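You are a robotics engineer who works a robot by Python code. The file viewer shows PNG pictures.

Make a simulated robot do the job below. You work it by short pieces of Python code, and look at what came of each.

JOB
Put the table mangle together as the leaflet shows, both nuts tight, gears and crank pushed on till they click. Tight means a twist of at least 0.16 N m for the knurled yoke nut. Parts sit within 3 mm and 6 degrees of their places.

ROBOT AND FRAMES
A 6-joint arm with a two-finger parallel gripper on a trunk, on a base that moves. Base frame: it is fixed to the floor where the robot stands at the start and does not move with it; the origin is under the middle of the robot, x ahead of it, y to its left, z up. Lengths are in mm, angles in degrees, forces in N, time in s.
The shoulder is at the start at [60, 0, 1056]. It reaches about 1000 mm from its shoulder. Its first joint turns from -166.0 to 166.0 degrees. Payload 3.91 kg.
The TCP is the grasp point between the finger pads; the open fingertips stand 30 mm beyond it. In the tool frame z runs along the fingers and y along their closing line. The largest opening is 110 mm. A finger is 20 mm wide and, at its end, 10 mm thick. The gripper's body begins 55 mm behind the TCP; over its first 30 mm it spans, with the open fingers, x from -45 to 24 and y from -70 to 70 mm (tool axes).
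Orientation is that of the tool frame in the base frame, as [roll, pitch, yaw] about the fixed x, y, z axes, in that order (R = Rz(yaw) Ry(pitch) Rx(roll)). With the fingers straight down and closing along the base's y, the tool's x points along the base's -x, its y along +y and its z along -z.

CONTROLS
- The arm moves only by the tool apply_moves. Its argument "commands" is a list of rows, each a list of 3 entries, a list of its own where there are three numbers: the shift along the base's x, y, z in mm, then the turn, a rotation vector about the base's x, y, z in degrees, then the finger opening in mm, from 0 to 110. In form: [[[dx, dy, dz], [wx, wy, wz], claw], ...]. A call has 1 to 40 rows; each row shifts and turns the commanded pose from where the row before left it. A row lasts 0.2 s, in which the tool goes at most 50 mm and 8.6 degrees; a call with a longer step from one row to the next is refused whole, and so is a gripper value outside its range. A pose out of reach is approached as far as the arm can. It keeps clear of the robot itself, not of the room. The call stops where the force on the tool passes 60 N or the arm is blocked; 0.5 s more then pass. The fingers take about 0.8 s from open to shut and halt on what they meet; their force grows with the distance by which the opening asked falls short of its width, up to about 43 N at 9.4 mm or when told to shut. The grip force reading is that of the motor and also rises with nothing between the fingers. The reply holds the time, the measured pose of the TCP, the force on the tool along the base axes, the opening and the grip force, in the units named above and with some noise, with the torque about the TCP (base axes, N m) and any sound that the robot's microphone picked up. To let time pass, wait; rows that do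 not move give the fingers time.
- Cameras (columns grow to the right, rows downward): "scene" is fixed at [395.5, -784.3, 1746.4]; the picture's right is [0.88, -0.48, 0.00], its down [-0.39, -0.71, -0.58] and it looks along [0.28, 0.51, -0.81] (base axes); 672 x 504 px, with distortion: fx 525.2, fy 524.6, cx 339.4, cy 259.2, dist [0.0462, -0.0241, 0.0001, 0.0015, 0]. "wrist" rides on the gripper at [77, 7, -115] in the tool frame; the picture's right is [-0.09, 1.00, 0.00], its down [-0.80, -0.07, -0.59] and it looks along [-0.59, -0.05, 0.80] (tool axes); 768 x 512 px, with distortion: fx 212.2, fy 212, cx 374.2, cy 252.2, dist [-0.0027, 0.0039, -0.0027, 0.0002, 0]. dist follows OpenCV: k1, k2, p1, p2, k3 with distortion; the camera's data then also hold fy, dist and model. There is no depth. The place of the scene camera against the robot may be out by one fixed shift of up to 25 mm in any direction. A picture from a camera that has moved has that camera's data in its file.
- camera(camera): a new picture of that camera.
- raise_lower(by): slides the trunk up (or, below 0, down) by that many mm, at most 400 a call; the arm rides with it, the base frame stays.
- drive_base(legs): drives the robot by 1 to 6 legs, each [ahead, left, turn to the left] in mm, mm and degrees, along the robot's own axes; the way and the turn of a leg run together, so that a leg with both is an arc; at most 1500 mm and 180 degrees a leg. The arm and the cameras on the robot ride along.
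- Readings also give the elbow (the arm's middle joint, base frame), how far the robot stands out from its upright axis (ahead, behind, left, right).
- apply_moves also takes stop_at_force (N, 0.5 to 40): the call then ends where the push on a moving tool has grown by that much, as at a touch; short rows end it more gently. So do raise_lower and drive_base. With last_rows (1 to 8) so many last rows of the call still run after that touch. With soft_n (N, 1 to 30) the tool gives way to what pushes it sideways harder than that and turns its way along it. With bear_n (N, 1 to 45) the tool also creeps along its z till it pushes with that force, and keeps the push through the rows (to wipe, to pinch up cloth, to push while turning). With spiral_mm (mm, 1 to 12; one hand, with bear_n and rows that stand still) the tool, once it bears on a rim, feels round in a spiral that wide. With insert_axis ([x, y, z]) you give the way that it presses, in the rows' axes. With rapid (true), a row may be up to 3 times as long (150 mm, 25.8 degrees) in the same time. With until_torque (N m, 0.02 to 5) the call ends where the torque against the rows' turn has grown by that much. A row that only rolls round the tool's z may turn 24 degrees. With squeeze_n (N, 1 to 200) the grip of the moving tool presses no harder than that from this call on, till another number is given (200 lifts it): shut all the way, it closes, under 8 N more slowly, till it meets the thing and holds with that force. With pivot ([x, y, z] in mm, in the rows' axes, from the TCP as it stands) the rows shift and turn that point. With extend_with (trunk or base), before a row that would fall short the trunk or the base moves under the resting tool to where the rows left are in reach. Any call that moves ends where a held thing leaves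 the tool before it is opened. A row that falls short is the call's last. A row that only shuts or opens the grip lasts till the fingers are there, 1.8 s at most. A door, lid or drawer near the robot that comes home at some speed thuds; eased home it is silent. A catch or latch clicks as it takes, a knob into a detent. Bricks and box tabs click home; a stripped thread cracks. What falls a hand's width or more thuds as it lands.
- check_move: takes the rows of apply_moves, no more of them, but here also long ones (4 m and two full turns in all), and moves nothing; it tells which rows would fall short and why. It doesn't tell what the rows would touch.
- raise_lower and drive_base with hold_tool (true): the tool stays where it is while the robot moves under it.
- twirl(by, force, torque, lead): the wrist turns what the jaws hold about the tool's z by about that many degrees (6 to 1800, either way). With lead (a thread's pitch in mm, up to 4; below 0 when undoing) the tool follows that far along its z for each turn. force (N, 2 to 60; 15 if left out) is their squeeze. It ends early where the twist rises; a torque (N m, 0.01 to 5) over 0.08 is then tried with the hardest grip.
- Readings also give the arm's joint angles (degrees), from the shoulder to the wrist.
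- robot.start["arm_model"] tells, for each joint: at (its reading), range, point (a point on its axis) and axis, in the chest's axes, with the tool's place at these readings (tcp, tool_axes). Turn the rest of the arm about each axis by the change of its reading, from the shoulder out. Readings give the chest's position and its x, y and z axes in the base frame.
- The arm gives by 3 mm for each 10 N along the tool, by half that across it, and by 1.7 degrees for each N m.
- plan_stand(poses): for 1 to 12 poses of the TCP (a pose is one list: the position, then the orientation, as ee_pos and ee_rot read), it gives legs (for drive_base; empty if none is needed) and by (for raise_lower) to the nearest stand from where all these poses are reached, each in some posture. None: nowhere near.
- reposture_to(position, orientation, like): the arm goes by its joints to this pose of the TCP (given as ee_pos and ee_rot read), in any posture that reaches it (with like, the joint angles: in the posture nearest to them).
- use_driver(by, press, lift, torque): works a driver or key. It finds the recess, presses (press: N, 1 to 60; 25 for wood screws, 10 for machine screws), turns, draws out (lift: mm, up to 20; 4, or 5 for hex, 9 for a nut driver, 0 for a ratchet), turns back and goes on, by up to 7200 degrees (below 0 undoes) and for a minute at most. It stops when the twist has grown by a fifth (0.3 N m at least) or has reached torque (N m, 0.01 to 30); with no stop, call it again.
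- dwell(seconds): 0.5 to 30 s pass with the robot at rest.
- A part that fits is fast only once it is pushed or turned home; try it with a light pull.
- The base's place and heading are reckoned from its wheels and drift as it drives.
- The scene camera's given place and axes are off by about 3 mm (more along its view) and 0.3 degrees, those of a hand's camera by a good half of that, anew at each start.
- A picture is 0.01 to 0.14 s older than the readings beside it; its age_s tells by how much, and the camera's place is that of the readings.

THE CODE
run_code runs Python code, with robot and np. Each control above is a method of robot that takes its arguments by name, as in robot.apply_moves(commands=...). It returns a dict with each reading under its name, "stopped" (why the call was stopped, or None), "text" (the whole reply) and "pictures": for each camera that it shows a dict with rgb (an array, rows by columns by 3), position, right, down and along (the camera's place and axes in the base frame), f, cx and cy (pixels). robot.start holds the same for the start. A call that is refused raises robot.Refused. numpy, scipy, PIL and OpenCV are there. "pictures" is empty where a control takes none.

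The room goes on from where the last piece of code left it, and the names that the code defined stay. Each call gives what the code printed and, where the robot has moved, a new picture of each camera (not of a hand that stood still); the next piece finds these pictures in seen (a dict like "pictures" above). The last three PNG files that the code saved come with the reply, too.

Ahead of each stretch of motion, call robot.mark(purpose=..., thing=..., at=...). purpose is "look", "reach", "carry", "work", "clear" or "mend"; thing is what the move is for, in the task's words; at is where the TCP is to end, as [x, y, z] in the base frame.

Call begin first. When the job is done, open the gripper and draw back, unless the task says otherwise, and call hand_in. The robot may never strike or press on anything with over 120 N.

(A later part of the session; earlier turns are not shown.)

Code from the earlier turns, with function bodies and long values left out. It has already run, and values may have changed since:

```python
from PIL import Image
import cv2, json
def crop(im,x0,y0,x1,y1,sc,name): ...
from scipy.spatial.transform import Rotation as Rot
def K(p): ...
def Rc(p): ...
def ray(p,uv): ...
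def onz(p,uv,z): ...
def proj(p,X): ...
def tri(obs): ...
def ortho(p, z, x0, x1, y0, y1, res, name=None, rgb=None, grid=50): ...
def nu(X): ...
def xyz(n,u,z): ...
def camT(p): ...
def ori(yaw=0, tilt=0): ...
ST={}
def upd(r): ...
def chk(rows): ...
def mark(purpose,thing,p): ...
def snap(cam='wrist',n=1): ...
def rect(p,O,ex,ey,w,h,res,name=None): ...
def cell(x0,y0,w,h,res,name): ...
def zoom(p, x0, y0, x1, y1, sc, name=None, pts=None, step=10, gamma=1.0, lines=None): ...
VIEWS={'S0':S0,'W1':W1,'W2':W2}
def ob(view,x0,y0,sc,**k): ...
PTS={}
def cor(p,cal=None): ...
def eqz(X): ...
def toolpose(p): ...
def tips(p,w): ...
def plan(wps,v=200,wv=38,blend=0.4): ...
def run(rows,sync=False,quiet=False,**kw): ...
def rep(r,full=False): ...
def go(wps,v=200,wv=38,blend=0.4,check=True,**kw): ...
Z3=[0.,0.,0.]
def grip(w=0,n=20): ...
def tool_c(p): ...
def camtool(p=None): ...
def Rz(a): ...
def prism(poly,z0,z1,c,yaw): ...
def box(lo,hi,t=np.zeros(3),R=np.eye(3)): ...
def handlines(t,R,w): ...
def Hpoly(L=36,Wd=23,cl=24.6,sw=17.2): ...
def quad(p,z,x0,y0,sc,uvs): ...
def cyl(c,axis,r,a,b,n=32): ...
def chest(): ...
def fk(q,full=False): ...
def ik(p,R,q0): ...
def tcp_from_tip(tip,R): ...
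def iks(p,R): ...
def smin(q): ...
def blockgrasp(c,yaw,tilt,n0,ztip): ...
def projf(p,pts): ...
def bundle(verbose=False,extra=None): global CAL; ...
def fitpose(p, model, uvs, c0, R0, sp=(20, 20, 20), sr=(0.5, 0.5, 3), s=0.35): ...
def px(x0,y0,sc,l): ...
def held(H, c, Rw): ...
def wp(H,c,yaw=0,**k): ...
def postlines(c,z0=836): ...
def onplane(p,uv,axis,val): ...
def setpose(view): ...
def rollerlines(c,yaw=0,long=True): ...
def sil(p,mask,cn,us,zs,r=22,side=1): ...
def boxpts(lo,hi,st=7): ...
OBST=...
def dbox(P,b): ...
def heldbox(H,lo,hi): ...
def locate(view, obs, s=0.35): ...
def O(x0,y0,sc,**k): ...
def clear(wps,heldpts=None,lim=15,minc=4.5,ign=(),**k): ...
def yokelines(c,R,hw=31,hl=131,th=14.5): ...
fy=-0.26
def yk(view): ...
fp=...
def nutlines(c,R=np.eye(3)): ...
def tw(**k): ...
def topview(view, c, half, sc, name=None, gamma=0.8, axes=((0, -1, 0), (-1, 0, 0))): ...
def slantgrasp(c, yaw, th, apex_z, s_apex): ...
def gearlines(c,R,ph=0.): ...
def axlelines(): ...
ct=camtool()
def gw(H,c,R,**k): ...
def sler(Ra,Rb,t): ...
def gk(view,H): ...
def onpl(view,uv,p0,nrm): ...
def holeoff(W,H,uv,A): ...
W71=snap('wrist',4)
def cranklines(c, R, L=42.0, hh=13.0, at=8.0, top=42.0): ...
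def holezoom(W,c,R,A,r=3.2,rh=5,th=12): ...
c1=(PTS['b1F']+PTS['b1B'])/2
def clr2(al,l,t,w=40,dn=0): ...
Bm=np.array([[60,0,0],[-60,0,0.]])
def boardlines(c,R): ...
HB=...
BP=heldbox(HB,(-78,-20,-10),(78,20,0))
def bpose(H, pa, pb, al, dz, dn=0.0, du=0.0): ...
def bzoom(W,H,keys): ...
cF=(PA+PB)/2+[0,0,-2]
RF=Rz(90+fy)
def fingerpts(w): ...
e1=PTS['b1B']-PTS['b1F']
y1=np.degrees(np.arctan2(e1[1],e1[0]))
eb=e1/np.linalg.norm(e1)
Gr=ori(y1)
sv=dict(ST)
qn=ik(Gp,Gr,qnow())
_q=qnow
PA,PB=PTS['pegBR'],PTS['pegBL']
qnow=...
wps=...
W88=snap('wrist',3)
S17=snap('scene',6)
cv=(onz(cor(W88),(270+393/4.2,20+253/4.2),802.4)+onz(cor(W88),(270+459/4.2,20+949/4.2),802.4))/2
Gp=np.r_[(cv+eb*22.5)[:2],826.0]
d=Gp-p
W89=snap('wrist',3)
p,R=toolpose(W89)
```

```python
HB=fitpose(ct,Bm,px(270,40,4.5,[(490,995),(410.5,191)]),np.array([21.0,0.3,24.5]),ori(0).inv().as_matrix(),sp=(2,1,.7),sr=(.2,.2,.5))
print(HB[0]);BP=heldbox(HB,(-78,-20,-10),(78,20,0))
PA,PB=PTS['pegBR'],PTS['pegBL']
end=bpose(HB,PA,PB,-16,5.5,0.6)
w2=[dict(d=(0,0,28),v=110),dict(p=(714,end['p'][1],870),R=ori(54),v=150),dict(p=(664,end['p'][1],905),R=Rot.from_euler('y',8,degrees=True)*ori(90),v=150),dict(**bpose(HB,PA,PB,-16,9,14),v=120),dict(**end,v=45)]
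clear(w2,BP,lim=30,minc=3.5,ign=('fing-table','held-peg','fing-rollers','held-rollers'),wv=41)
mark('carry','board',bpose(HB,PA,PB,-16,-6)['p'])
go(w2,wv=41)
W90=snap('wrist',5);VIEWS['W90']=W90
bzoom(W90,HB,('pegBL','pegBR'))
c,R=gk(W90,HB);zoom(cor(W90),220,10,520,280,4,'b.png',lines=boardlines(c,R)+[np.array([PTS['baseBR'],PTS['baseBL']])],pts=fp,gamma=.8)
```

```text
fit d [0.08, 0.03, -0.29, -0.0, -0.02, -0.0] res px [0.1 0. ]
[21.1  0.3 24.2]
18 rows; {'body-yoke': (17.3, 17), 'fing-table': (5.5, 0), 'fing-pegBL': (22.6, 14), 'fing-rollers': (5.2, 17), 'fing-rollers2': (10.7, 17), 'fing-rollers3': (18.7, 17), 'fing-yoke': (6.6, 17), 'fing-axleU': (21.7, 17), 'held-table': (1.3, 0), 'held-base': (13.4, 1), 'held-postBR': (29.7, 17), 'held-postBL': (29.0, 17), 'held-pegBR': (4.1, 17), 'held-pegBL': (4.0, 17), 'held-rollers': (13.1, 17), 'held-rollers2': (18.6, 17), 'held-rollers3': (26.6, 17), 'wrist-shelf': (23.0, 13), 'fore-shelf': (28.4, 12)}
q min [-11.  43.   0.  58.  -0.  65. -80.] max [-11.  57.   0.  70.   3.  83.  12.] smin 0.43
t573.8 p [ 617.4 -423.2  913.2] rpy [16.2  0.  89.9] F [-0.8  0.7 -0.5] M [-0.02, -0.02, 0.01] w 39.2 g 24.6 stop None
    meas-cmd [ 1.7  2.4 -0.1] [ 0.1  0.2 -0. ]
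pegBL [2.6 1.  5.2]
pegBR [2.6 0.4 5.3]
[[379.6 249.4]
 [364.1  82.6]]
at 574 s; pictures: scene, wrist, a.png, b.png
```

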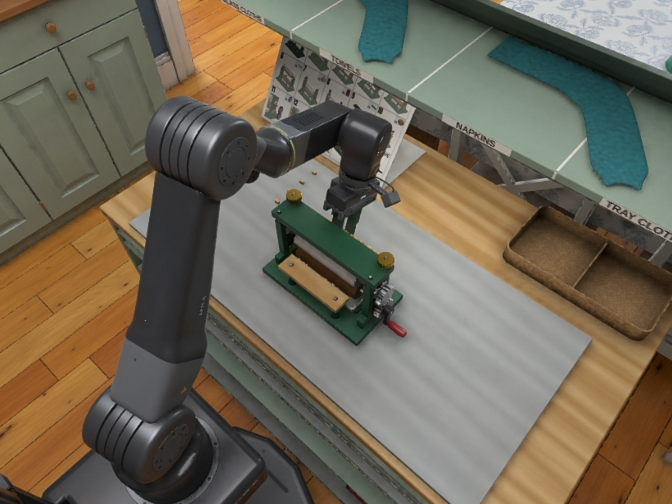

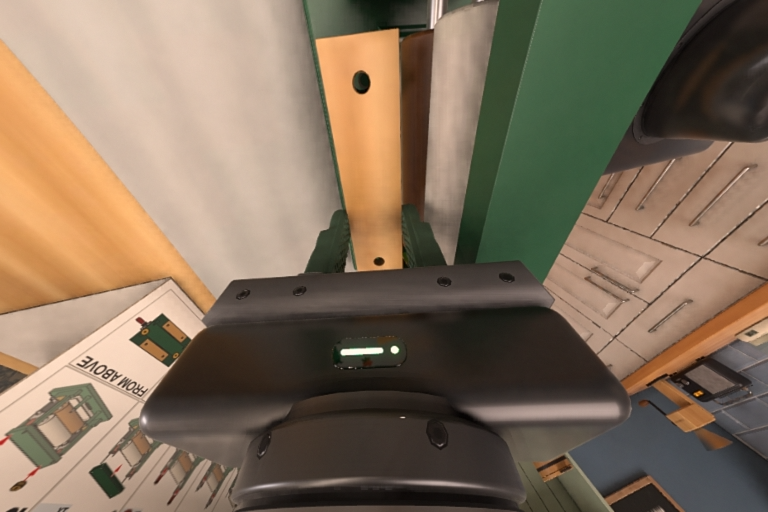

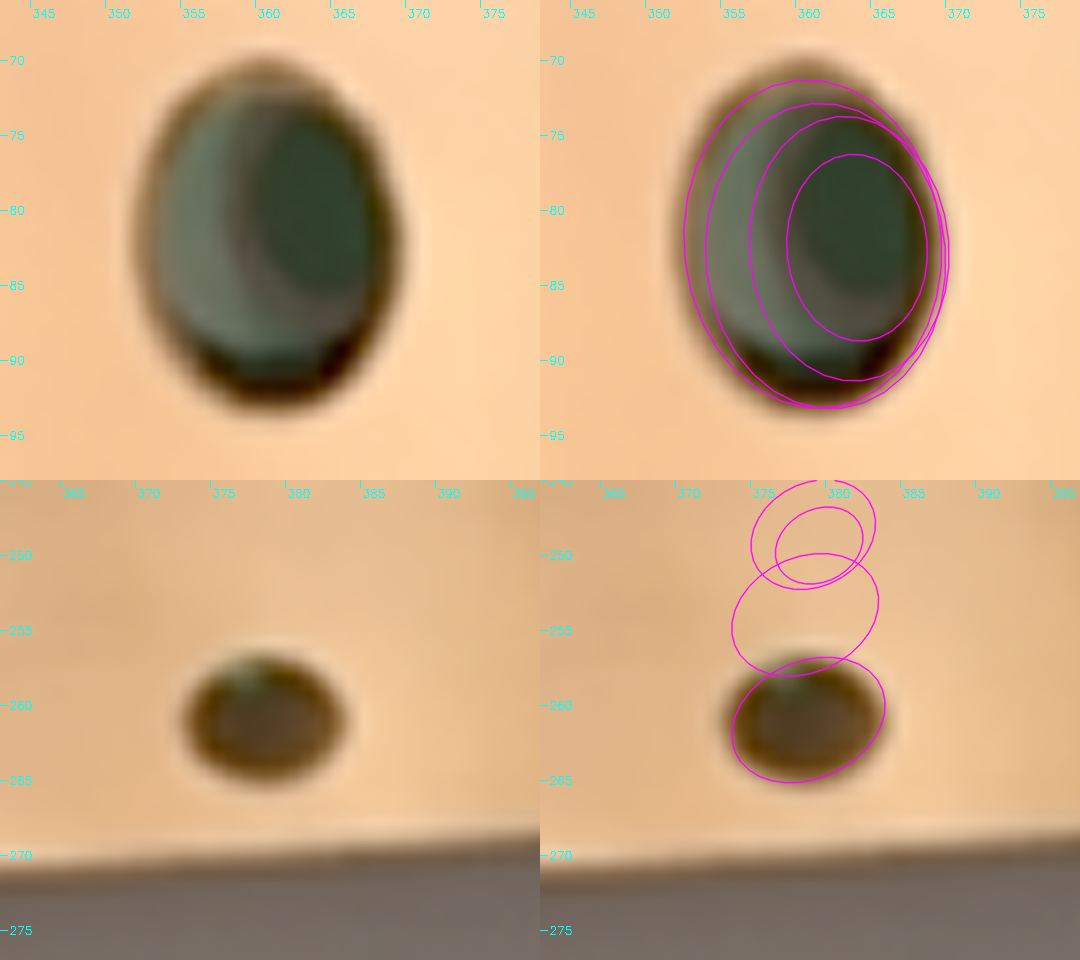

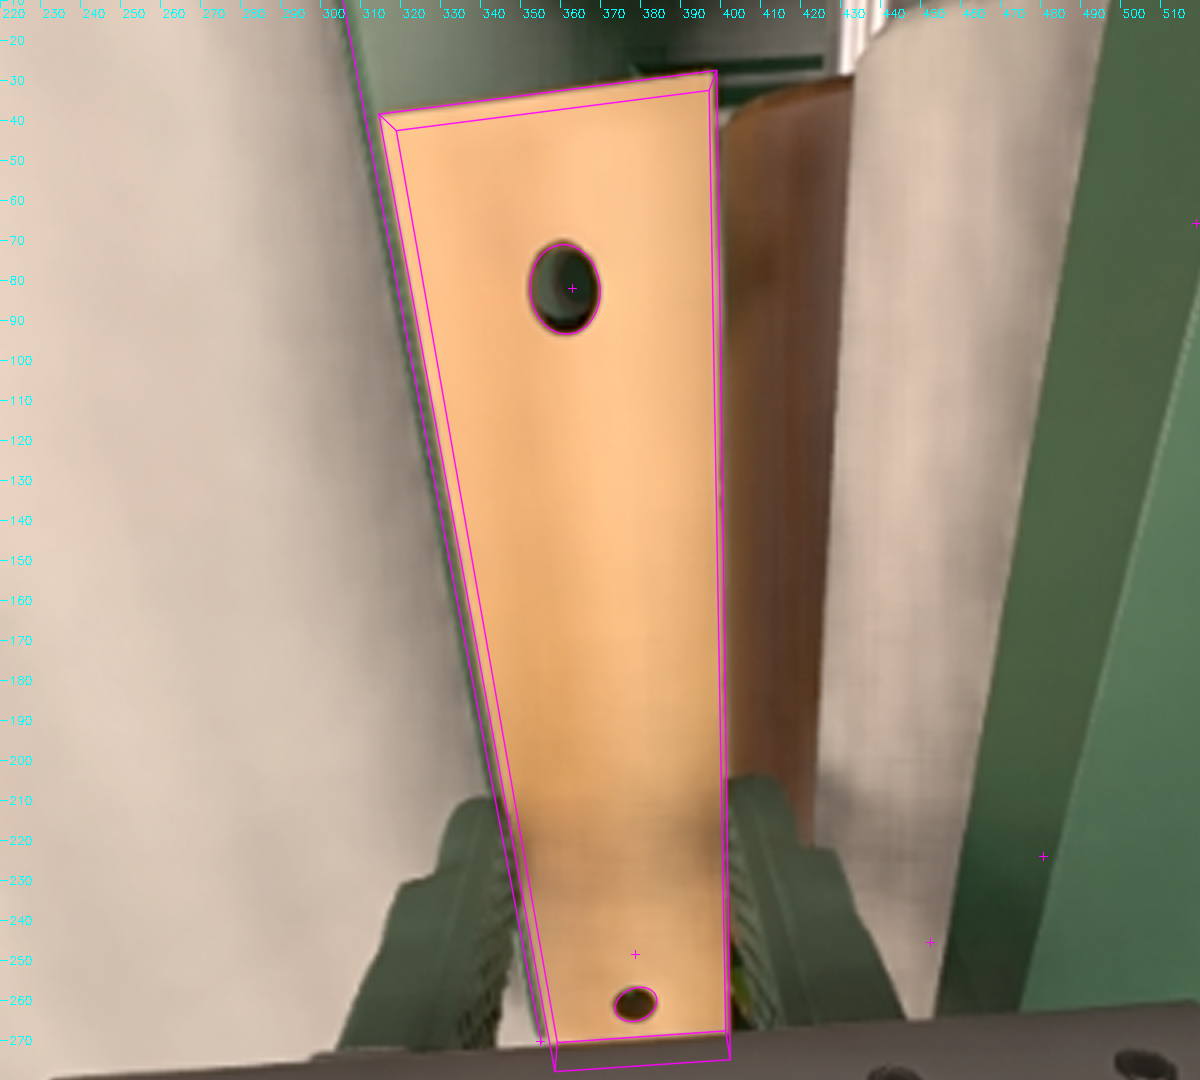

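```python
go([dict(d=(-2.2,-1.2,-2.2))],v=12,blend=.2)
W91=snap('wrist',6);VIEWS['W91']=W91
bzoom(W91,HB,('pegBL','pegBR'))
c,R=gk(W91,HB)
print('ideal px',projf(cor(W91),[c+R@(Bm[1]+[0,0,-10])-[0,0,z] for z in(2,3,4)]))
```

```text
t574.9 p [ 615.1 -424.9  909.4] rpy [16.2  0.  89.9] F [-0.3  0.3 -0.4] M [-0.01, 0.01, 0.03] w 39.2 g 24.7 stop None
    meas-cmd [ 1.   1.  -1.7] [ 0.   0.1 -0. ]
pegBL [-0.1  1.1  2. ]
pegBR [-0.2  0.5  1.8]
[[377.8 251.9]
 [360.9  82.3]]
ideal px [[361.3  83.5]
 [360.9  83.6]
 [360.5  83.7]]
at 575 s; pictures: scene, wrist, a.png
```

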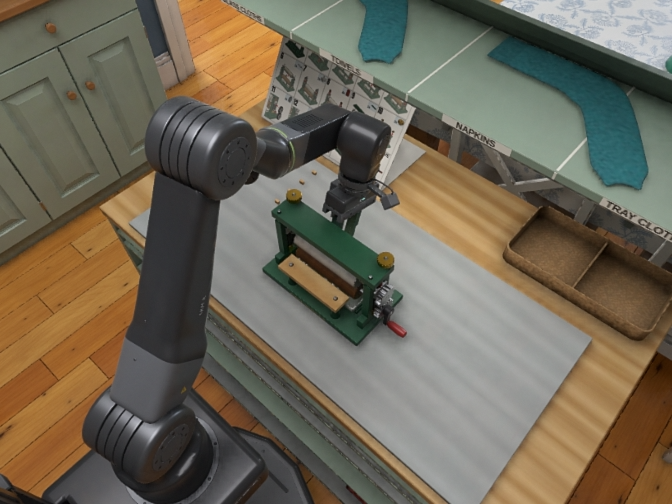

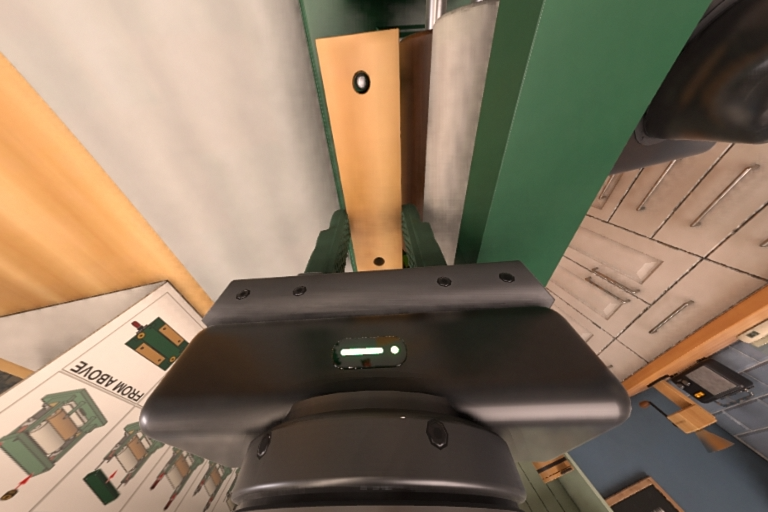

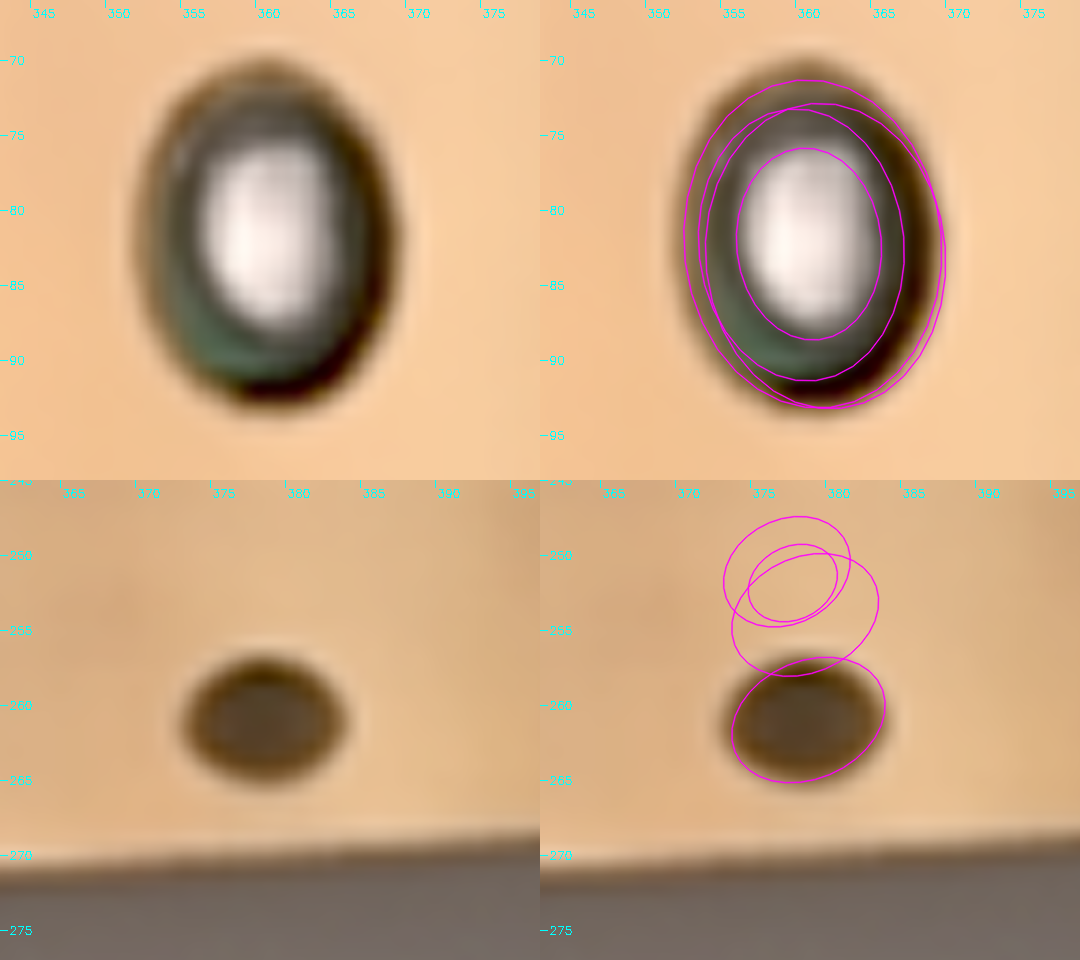

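```python
go([dict(d=(0,-0.6,-0.8),v=5),dict(d=(0,0,-7.7),v=7)],blend=.2,stop_at_force=6)
W92=snap('wrist',6);VIEWS['W92']=W92
bzoom(W92,HB,('pegBL','pegBR'))
```

```text
t576.9 p [ 613.8 -425.7  902. ] rpy [16.1  0.  89.8] F [ 0.1 -1.7  0.7] M [-0.07, -0.02, -0.03] w 39.2 g 24.5 stop None
    meas-cmd [-0.6  0.4  0. ] [ 0.  -0.  -0.1]
pegBL [-0.7  0.5 -4.5]
pegBR [-0.9 -0.  -4.3]
[[379.4 256.5]
 [362.4  82.9]]
at 577 s; pictures: scene, wrist, a.png
```

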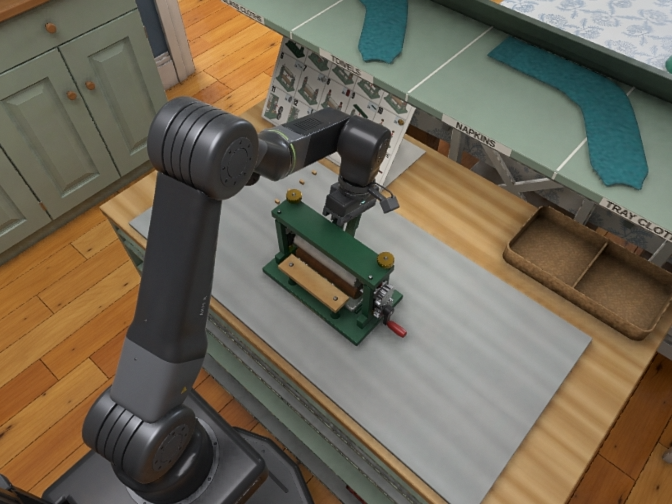

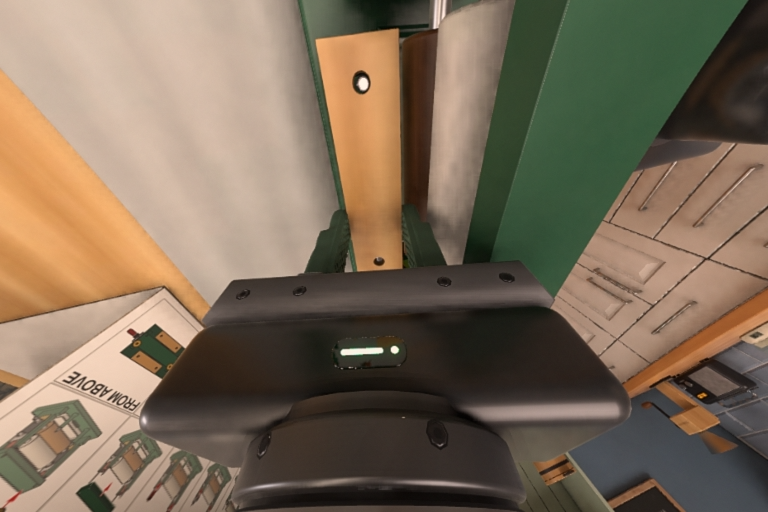

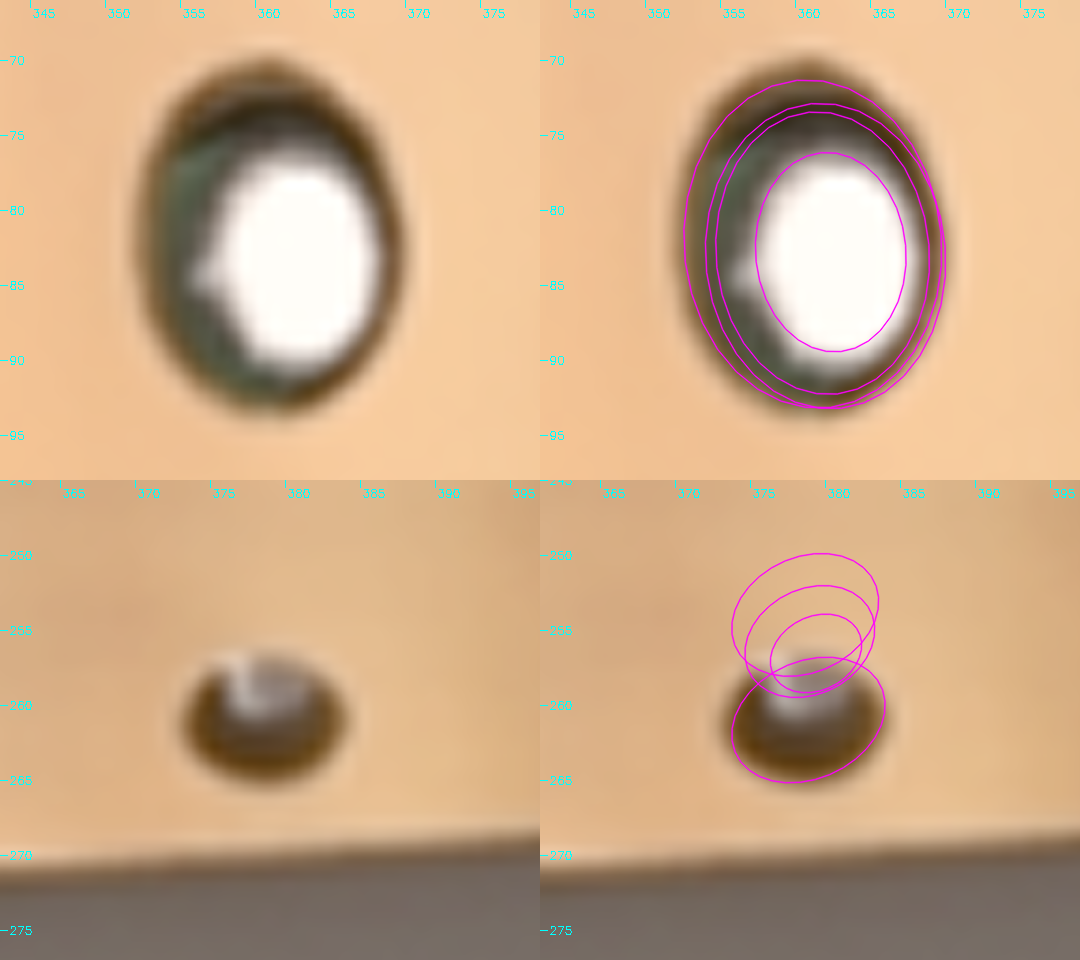

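```python
mark('clear','board',ST['p']+[15,0,30])
run([[Z3,Z3,46.]]+[[Z3,Z3,46.]])
W93=snap('wrist',5);VIEWS['W93']=W93
cB=(PA+PB)/2+[0,0,-2]
zoom(cor(W93),220,10,520,280,4,'a.png',lines=boardlines(cB,RF),pts=fp,gamma=.8)
```

```text
t577.6 p [ 614.  -426.1  902.3] rpy [16.1  0.  89.8] F [ 0.3 -0.3 -0.7] M [-0.03, -0.03, 0.01] w 46.1 g 0.0 stop None
    mean force: [-0.05, -0.41, -0.07]
    meas-cmd [-0.2 -0.1  0.3] [ 0.  -0.  -0.1]
at 578 s; pictures: scene, wrist, a.png
```

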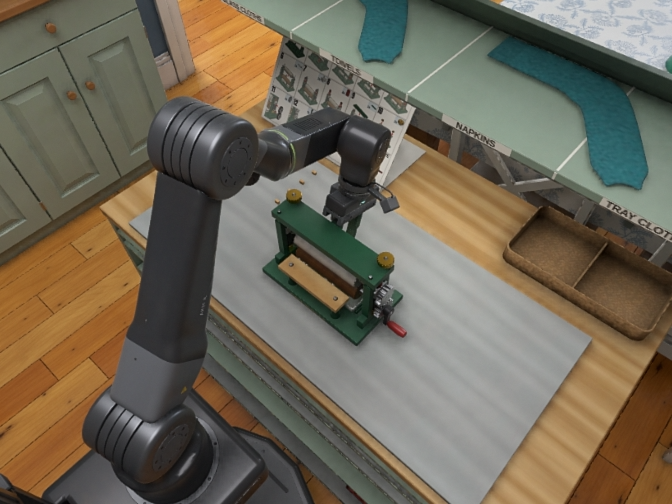

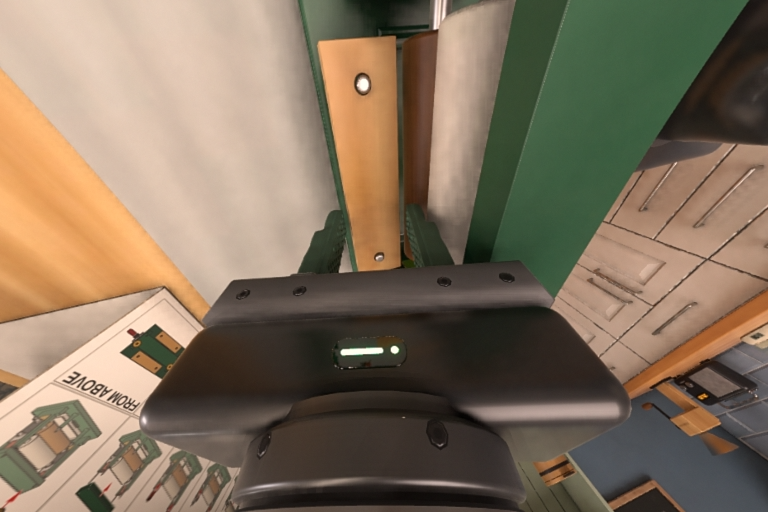

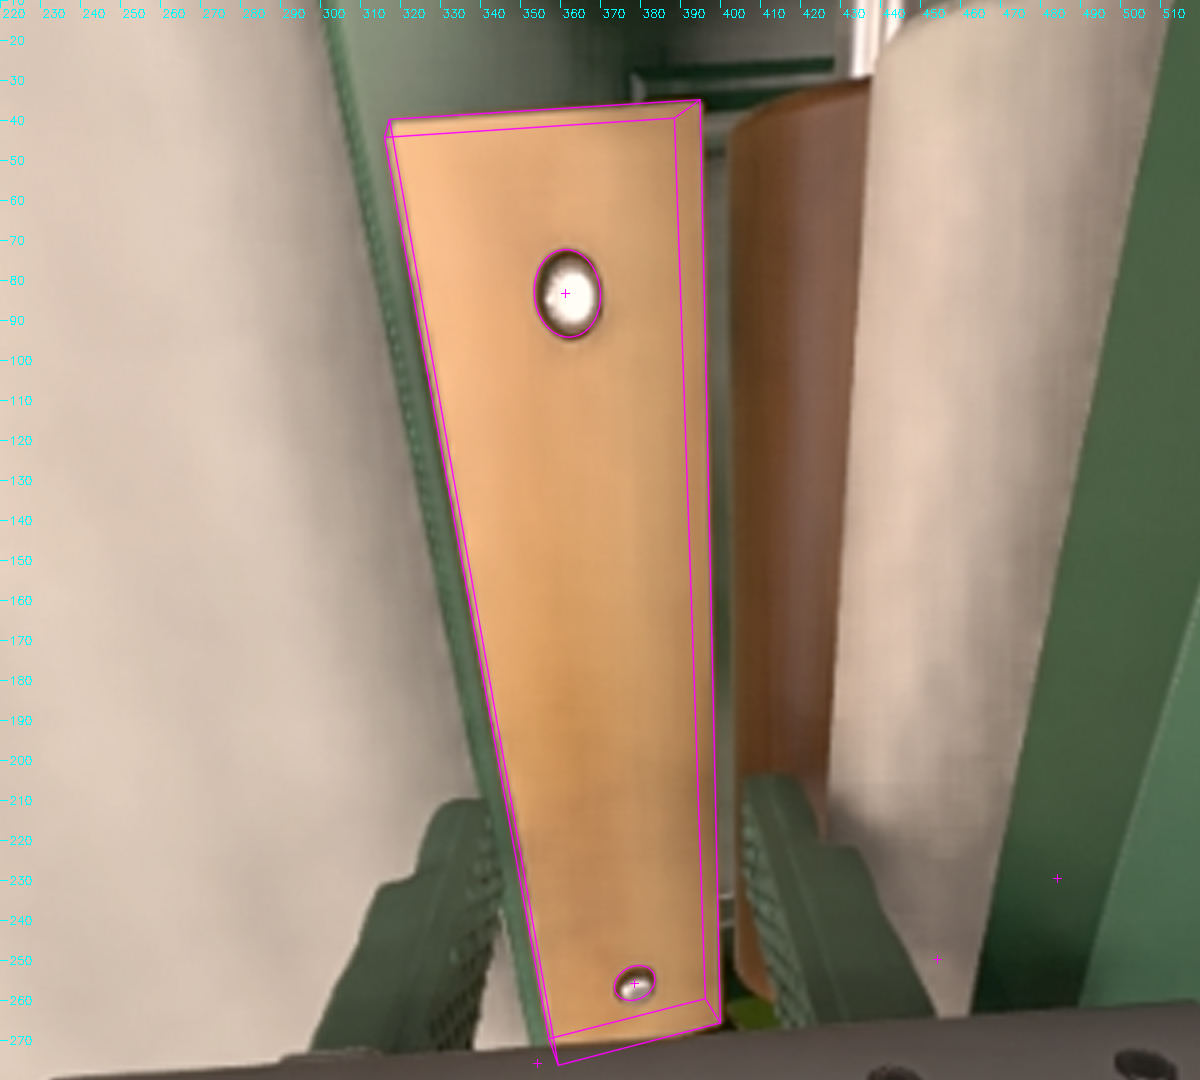

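```python
OBST['boardB']=np.array([[586,-524,863],[626,-368,873]])
wps=[dict(d=(12,0,20),v=90),dict(p=(630,-426,975),R=Rot.from_euler('y',5,degrees=True)*ori(90),v=130),dict(p=(620,-428,1035),R=ori(90),v=180),dict(p=(470,-400,1095),w=80,v=220)]
clear(wps,lim=30,ign=('fing-boardB','fing-rollers'))
mark('clear','table mangle',wps[-1]['p'])
go(wps)
W94=snap('wrist',4);S18=snap('scene',8)
Image.fromarray(cv2.resize(W94['rgb'],None,fx=1.6,fy=1.6,interpolation=cv2.INTER_CUBIC)).save('a.png')
YT=np.array([551.9,-446.6,962.6])
zoom(cor(S18),250,175,420,350,6.5,'b.png',gamma=.7)
zoom(cor(W94),270,40,450,280,4.5,'c.png',gamma=.8,lines=yokelines(YT,Rz(fy),29,130,16)+boardlines(cB,RF)+boardlines(cF,RF))
```

```text
11 rows; {'body-yoke': (7.6, 0), 'fing-pegBL': (25.5, 0), 'fing-rollers': (1.1, 0), 'fing-axles': (28.0, 0), 'fing-rollers2': (6.6, 0), 'fing-rollers3': (14.6, 0), 'fing-yoke': (5.2, 0), 'fing-axleU': (19.7, 0), 'fing-boardB': (2.7, 0)}
q min [-21.   9.   0.  68.  -0.  79. -79.] max [-11.  44.   0.  87.   3.  84. -69.] smin 0.5
t580.7 p [ 468.5 -399.4 1095.7] rpy [-0.1 -0.1 90.2] F [ 0.9  0.3 -0.2] M [-0.0, -0.04, 0.0] w 82.8 g 0.0 stop None
    meas-cmd [-1.5  0.6  0.7] [ 0.1 -0.1  0.2]
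at 581 s; pictures: scene, wrist, a.png, b.png, c.png
```

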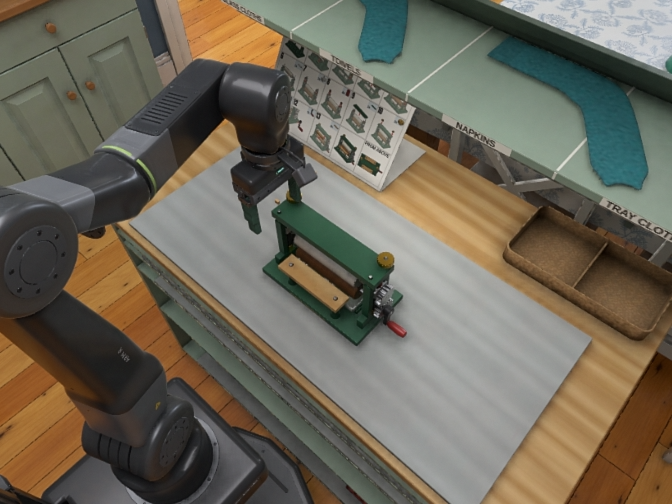

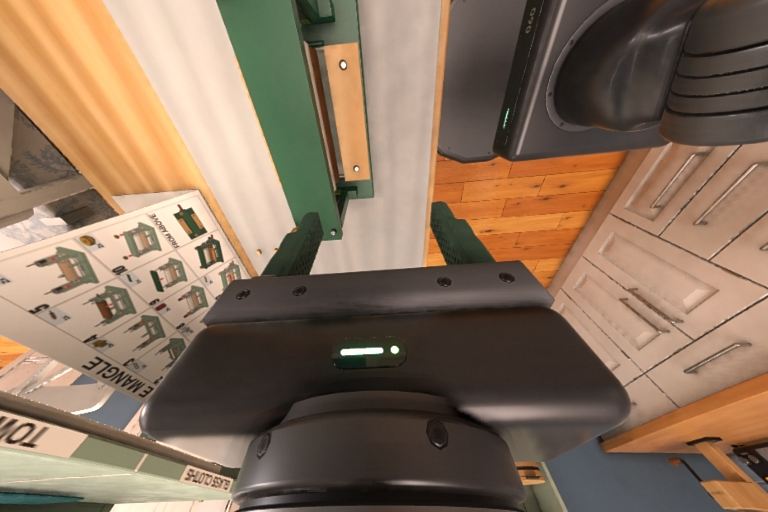

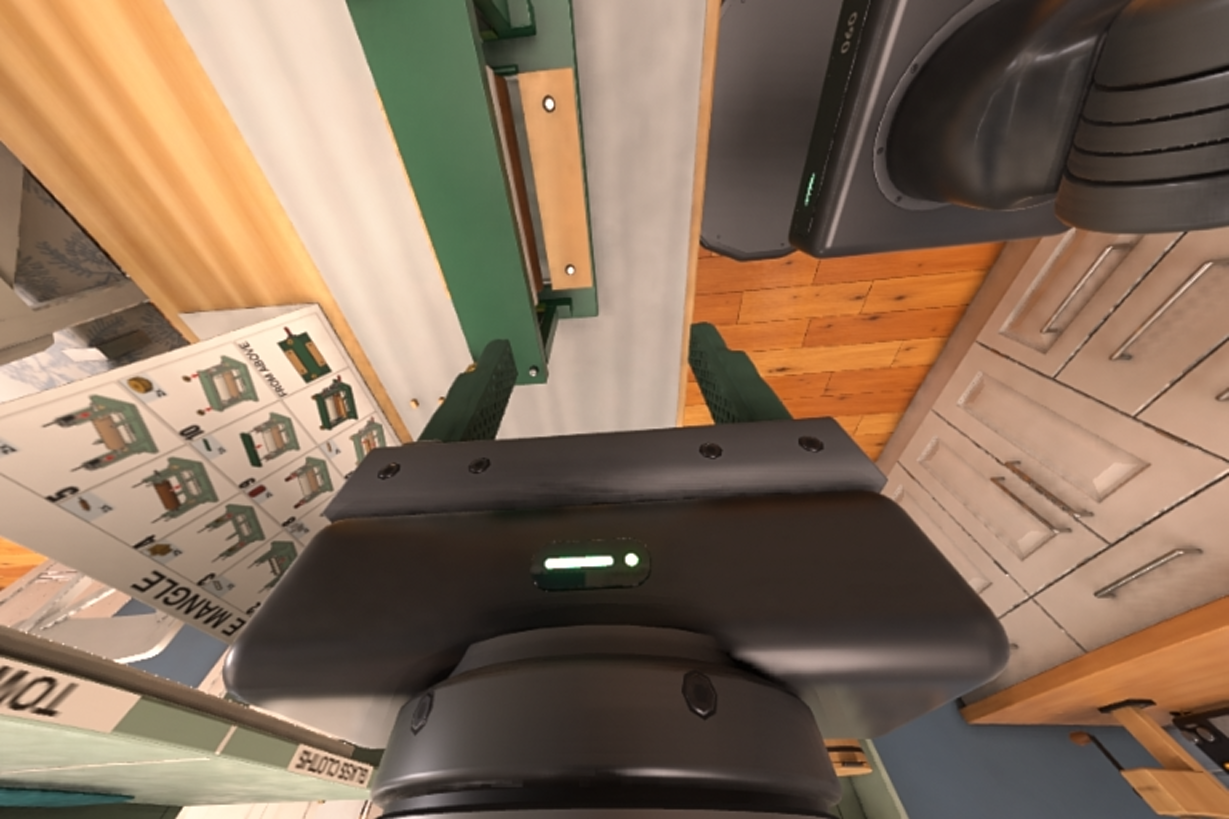

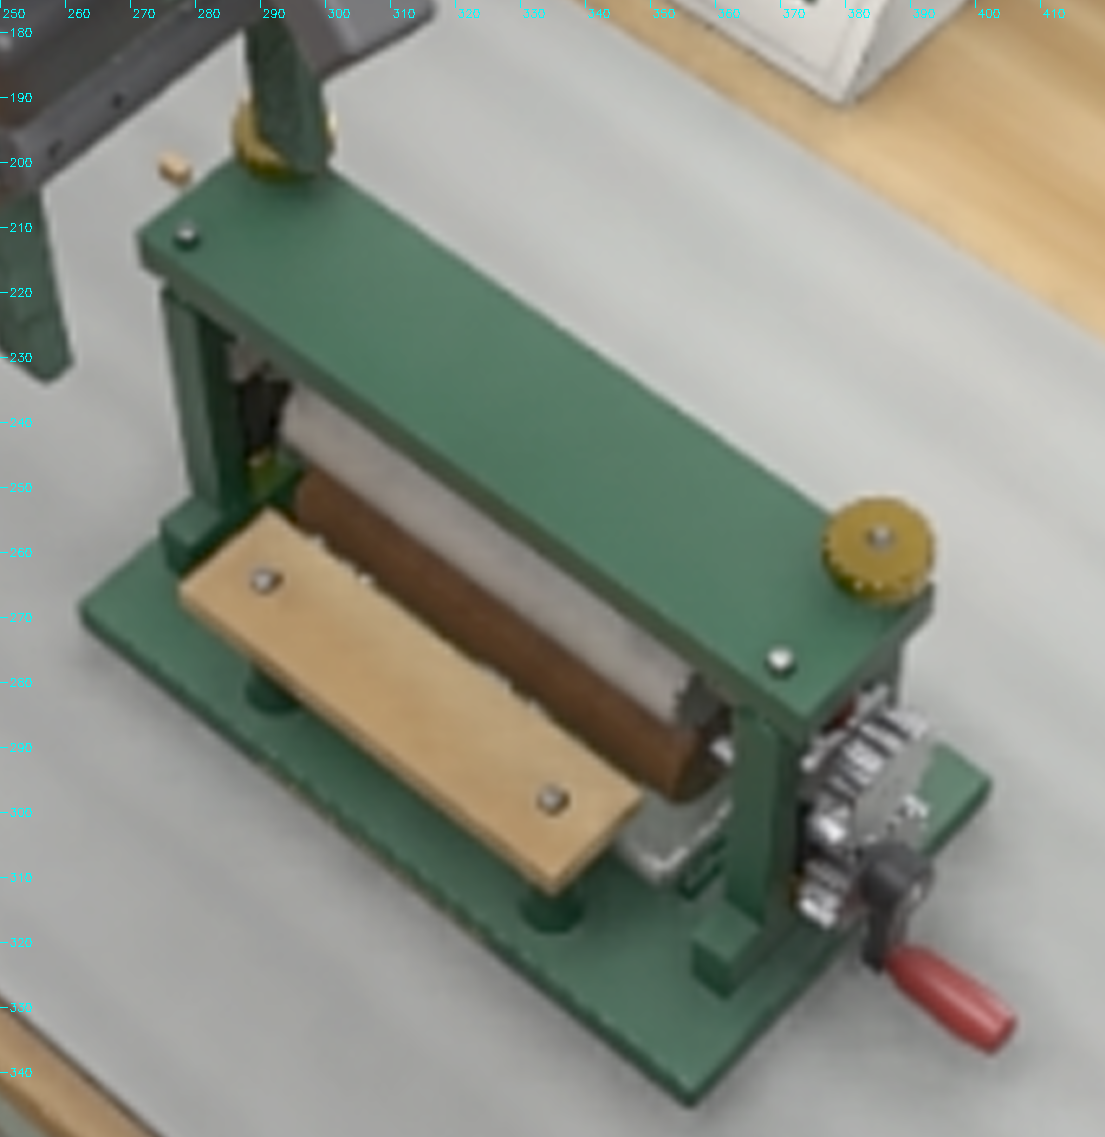

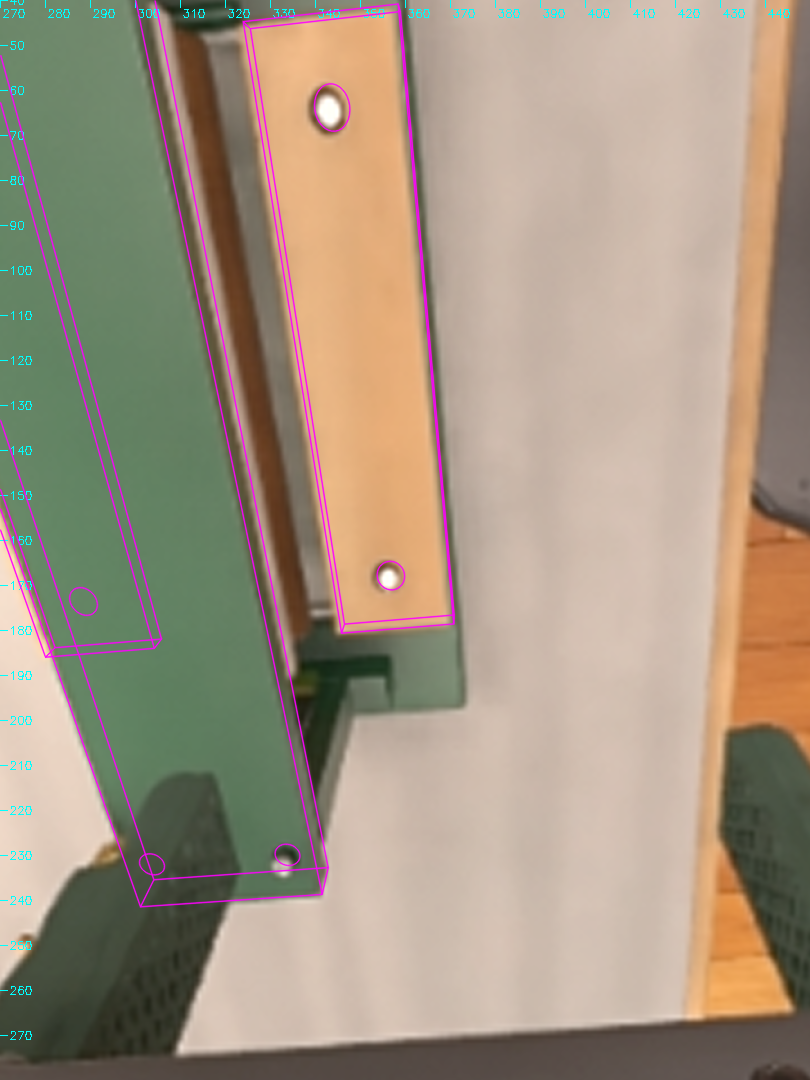

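```python
S0_=VIEWS['S0']['rgb'].astype(int);d=np.abs(cv2.GaussianBlur(S18['rgb'],(0,0),1).astype(int)-cv2.GaussianBlur(VIEWS['S0']['rgb'],(0,0),1).astype(int)).max(2)
Image.fromarray(np.hstack([VIEWS['S0']['rgb'],np.dstack([np.clip(d*4,0,255).astype(np.uint8)]*3)])).save('a.png')
im=VIEWS['W17']['rgb'];src=(255*(im/255.)**.6).astype(np.uint8)
crop=cv2.resize(src[0:155,95:245],None,fx=7,fy=7,interpolation=cv2.INTER_CUBIC)
Image.fromarray(np.rot90(crop,-1)).save('b.png')
zoom(cor(W71),300,110,470,280,6,'c.png',gamma=.55)
```

```text
at 581 s; pictures: a.png, b.png, c.png
```

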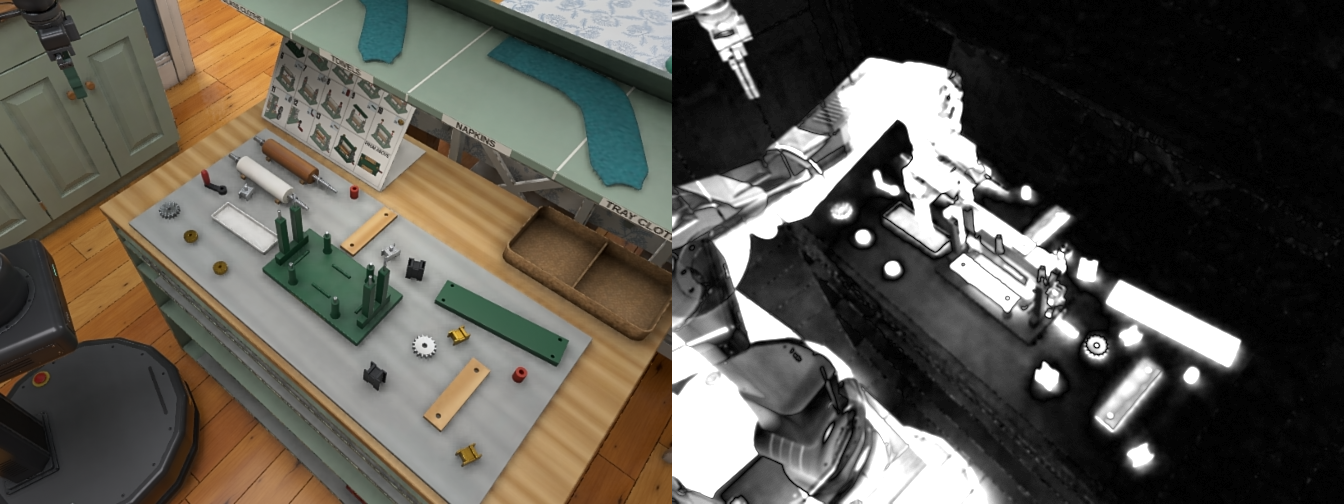

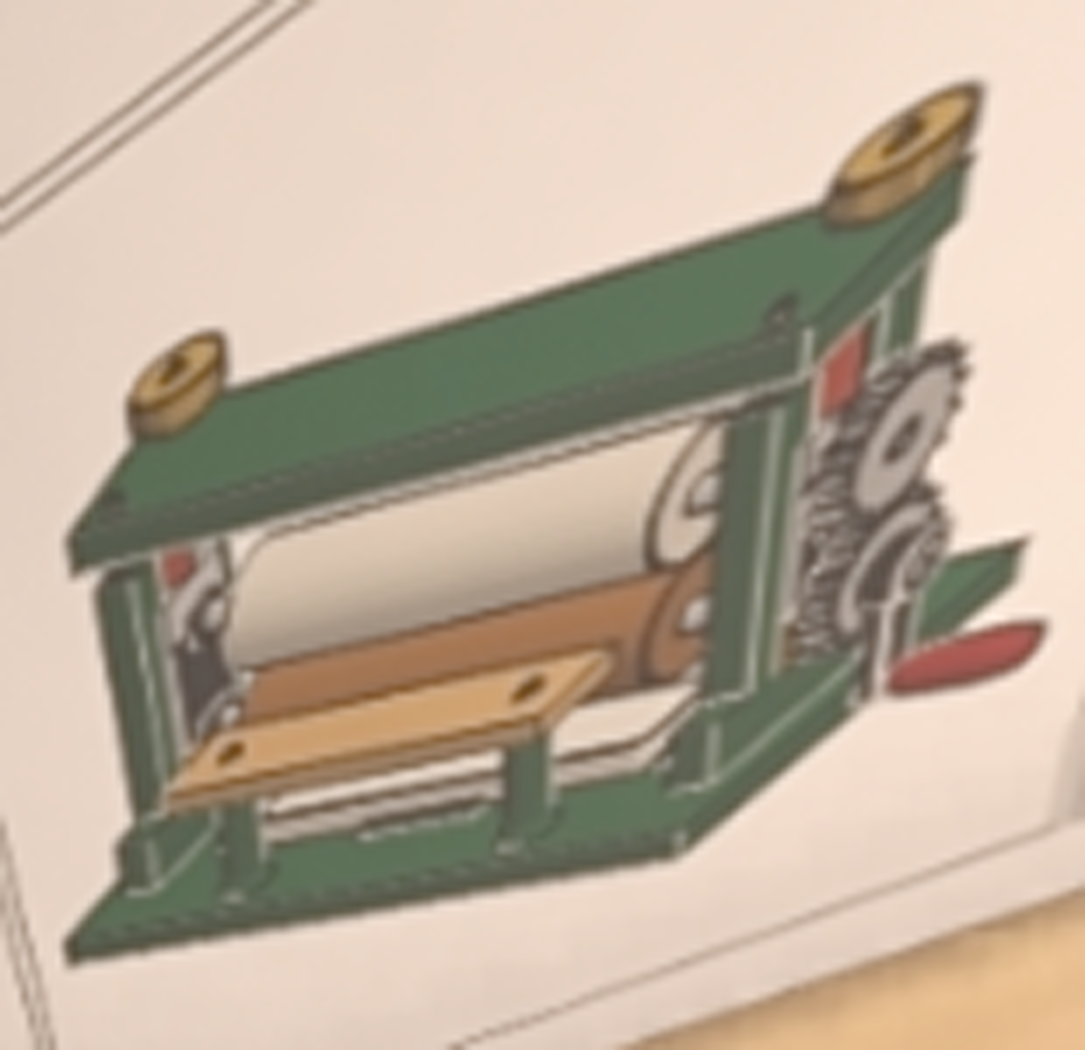

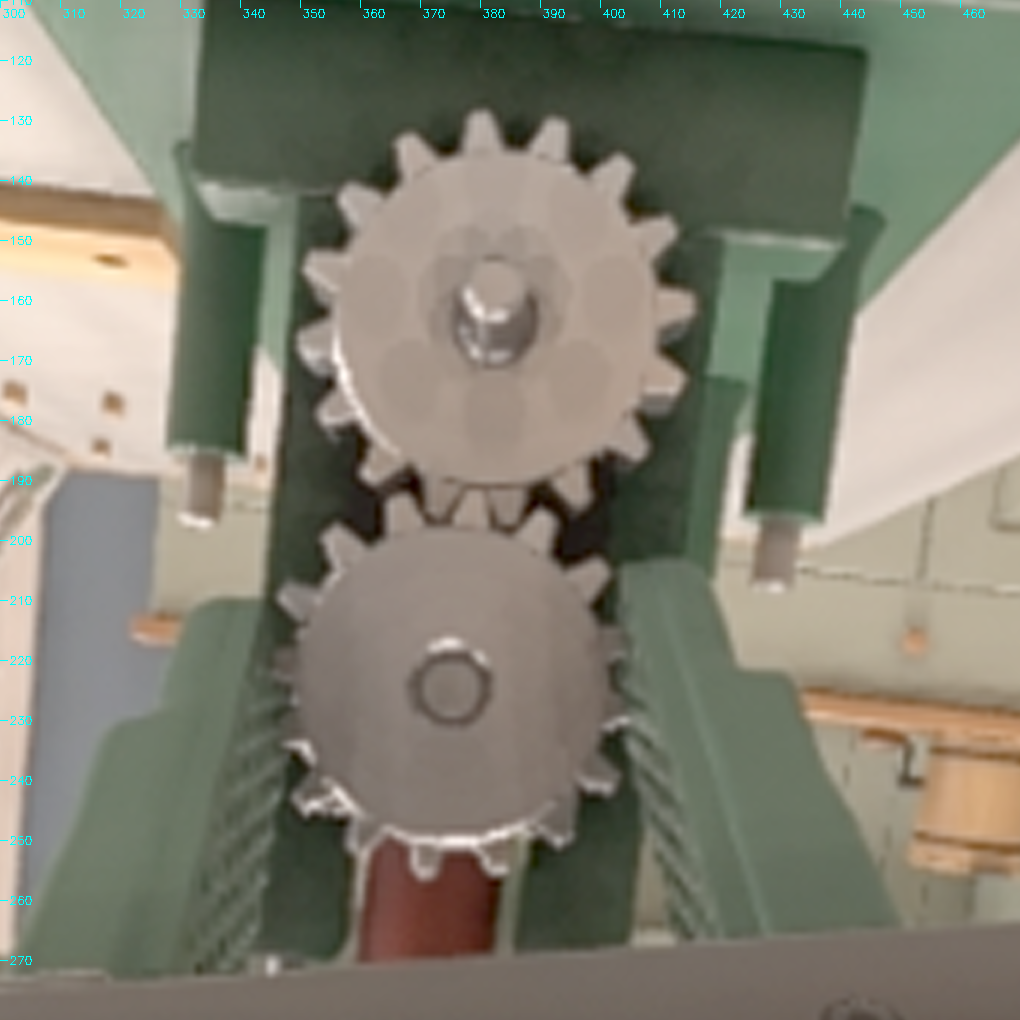

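Request:
hand_in()

```text
Handed in.
```

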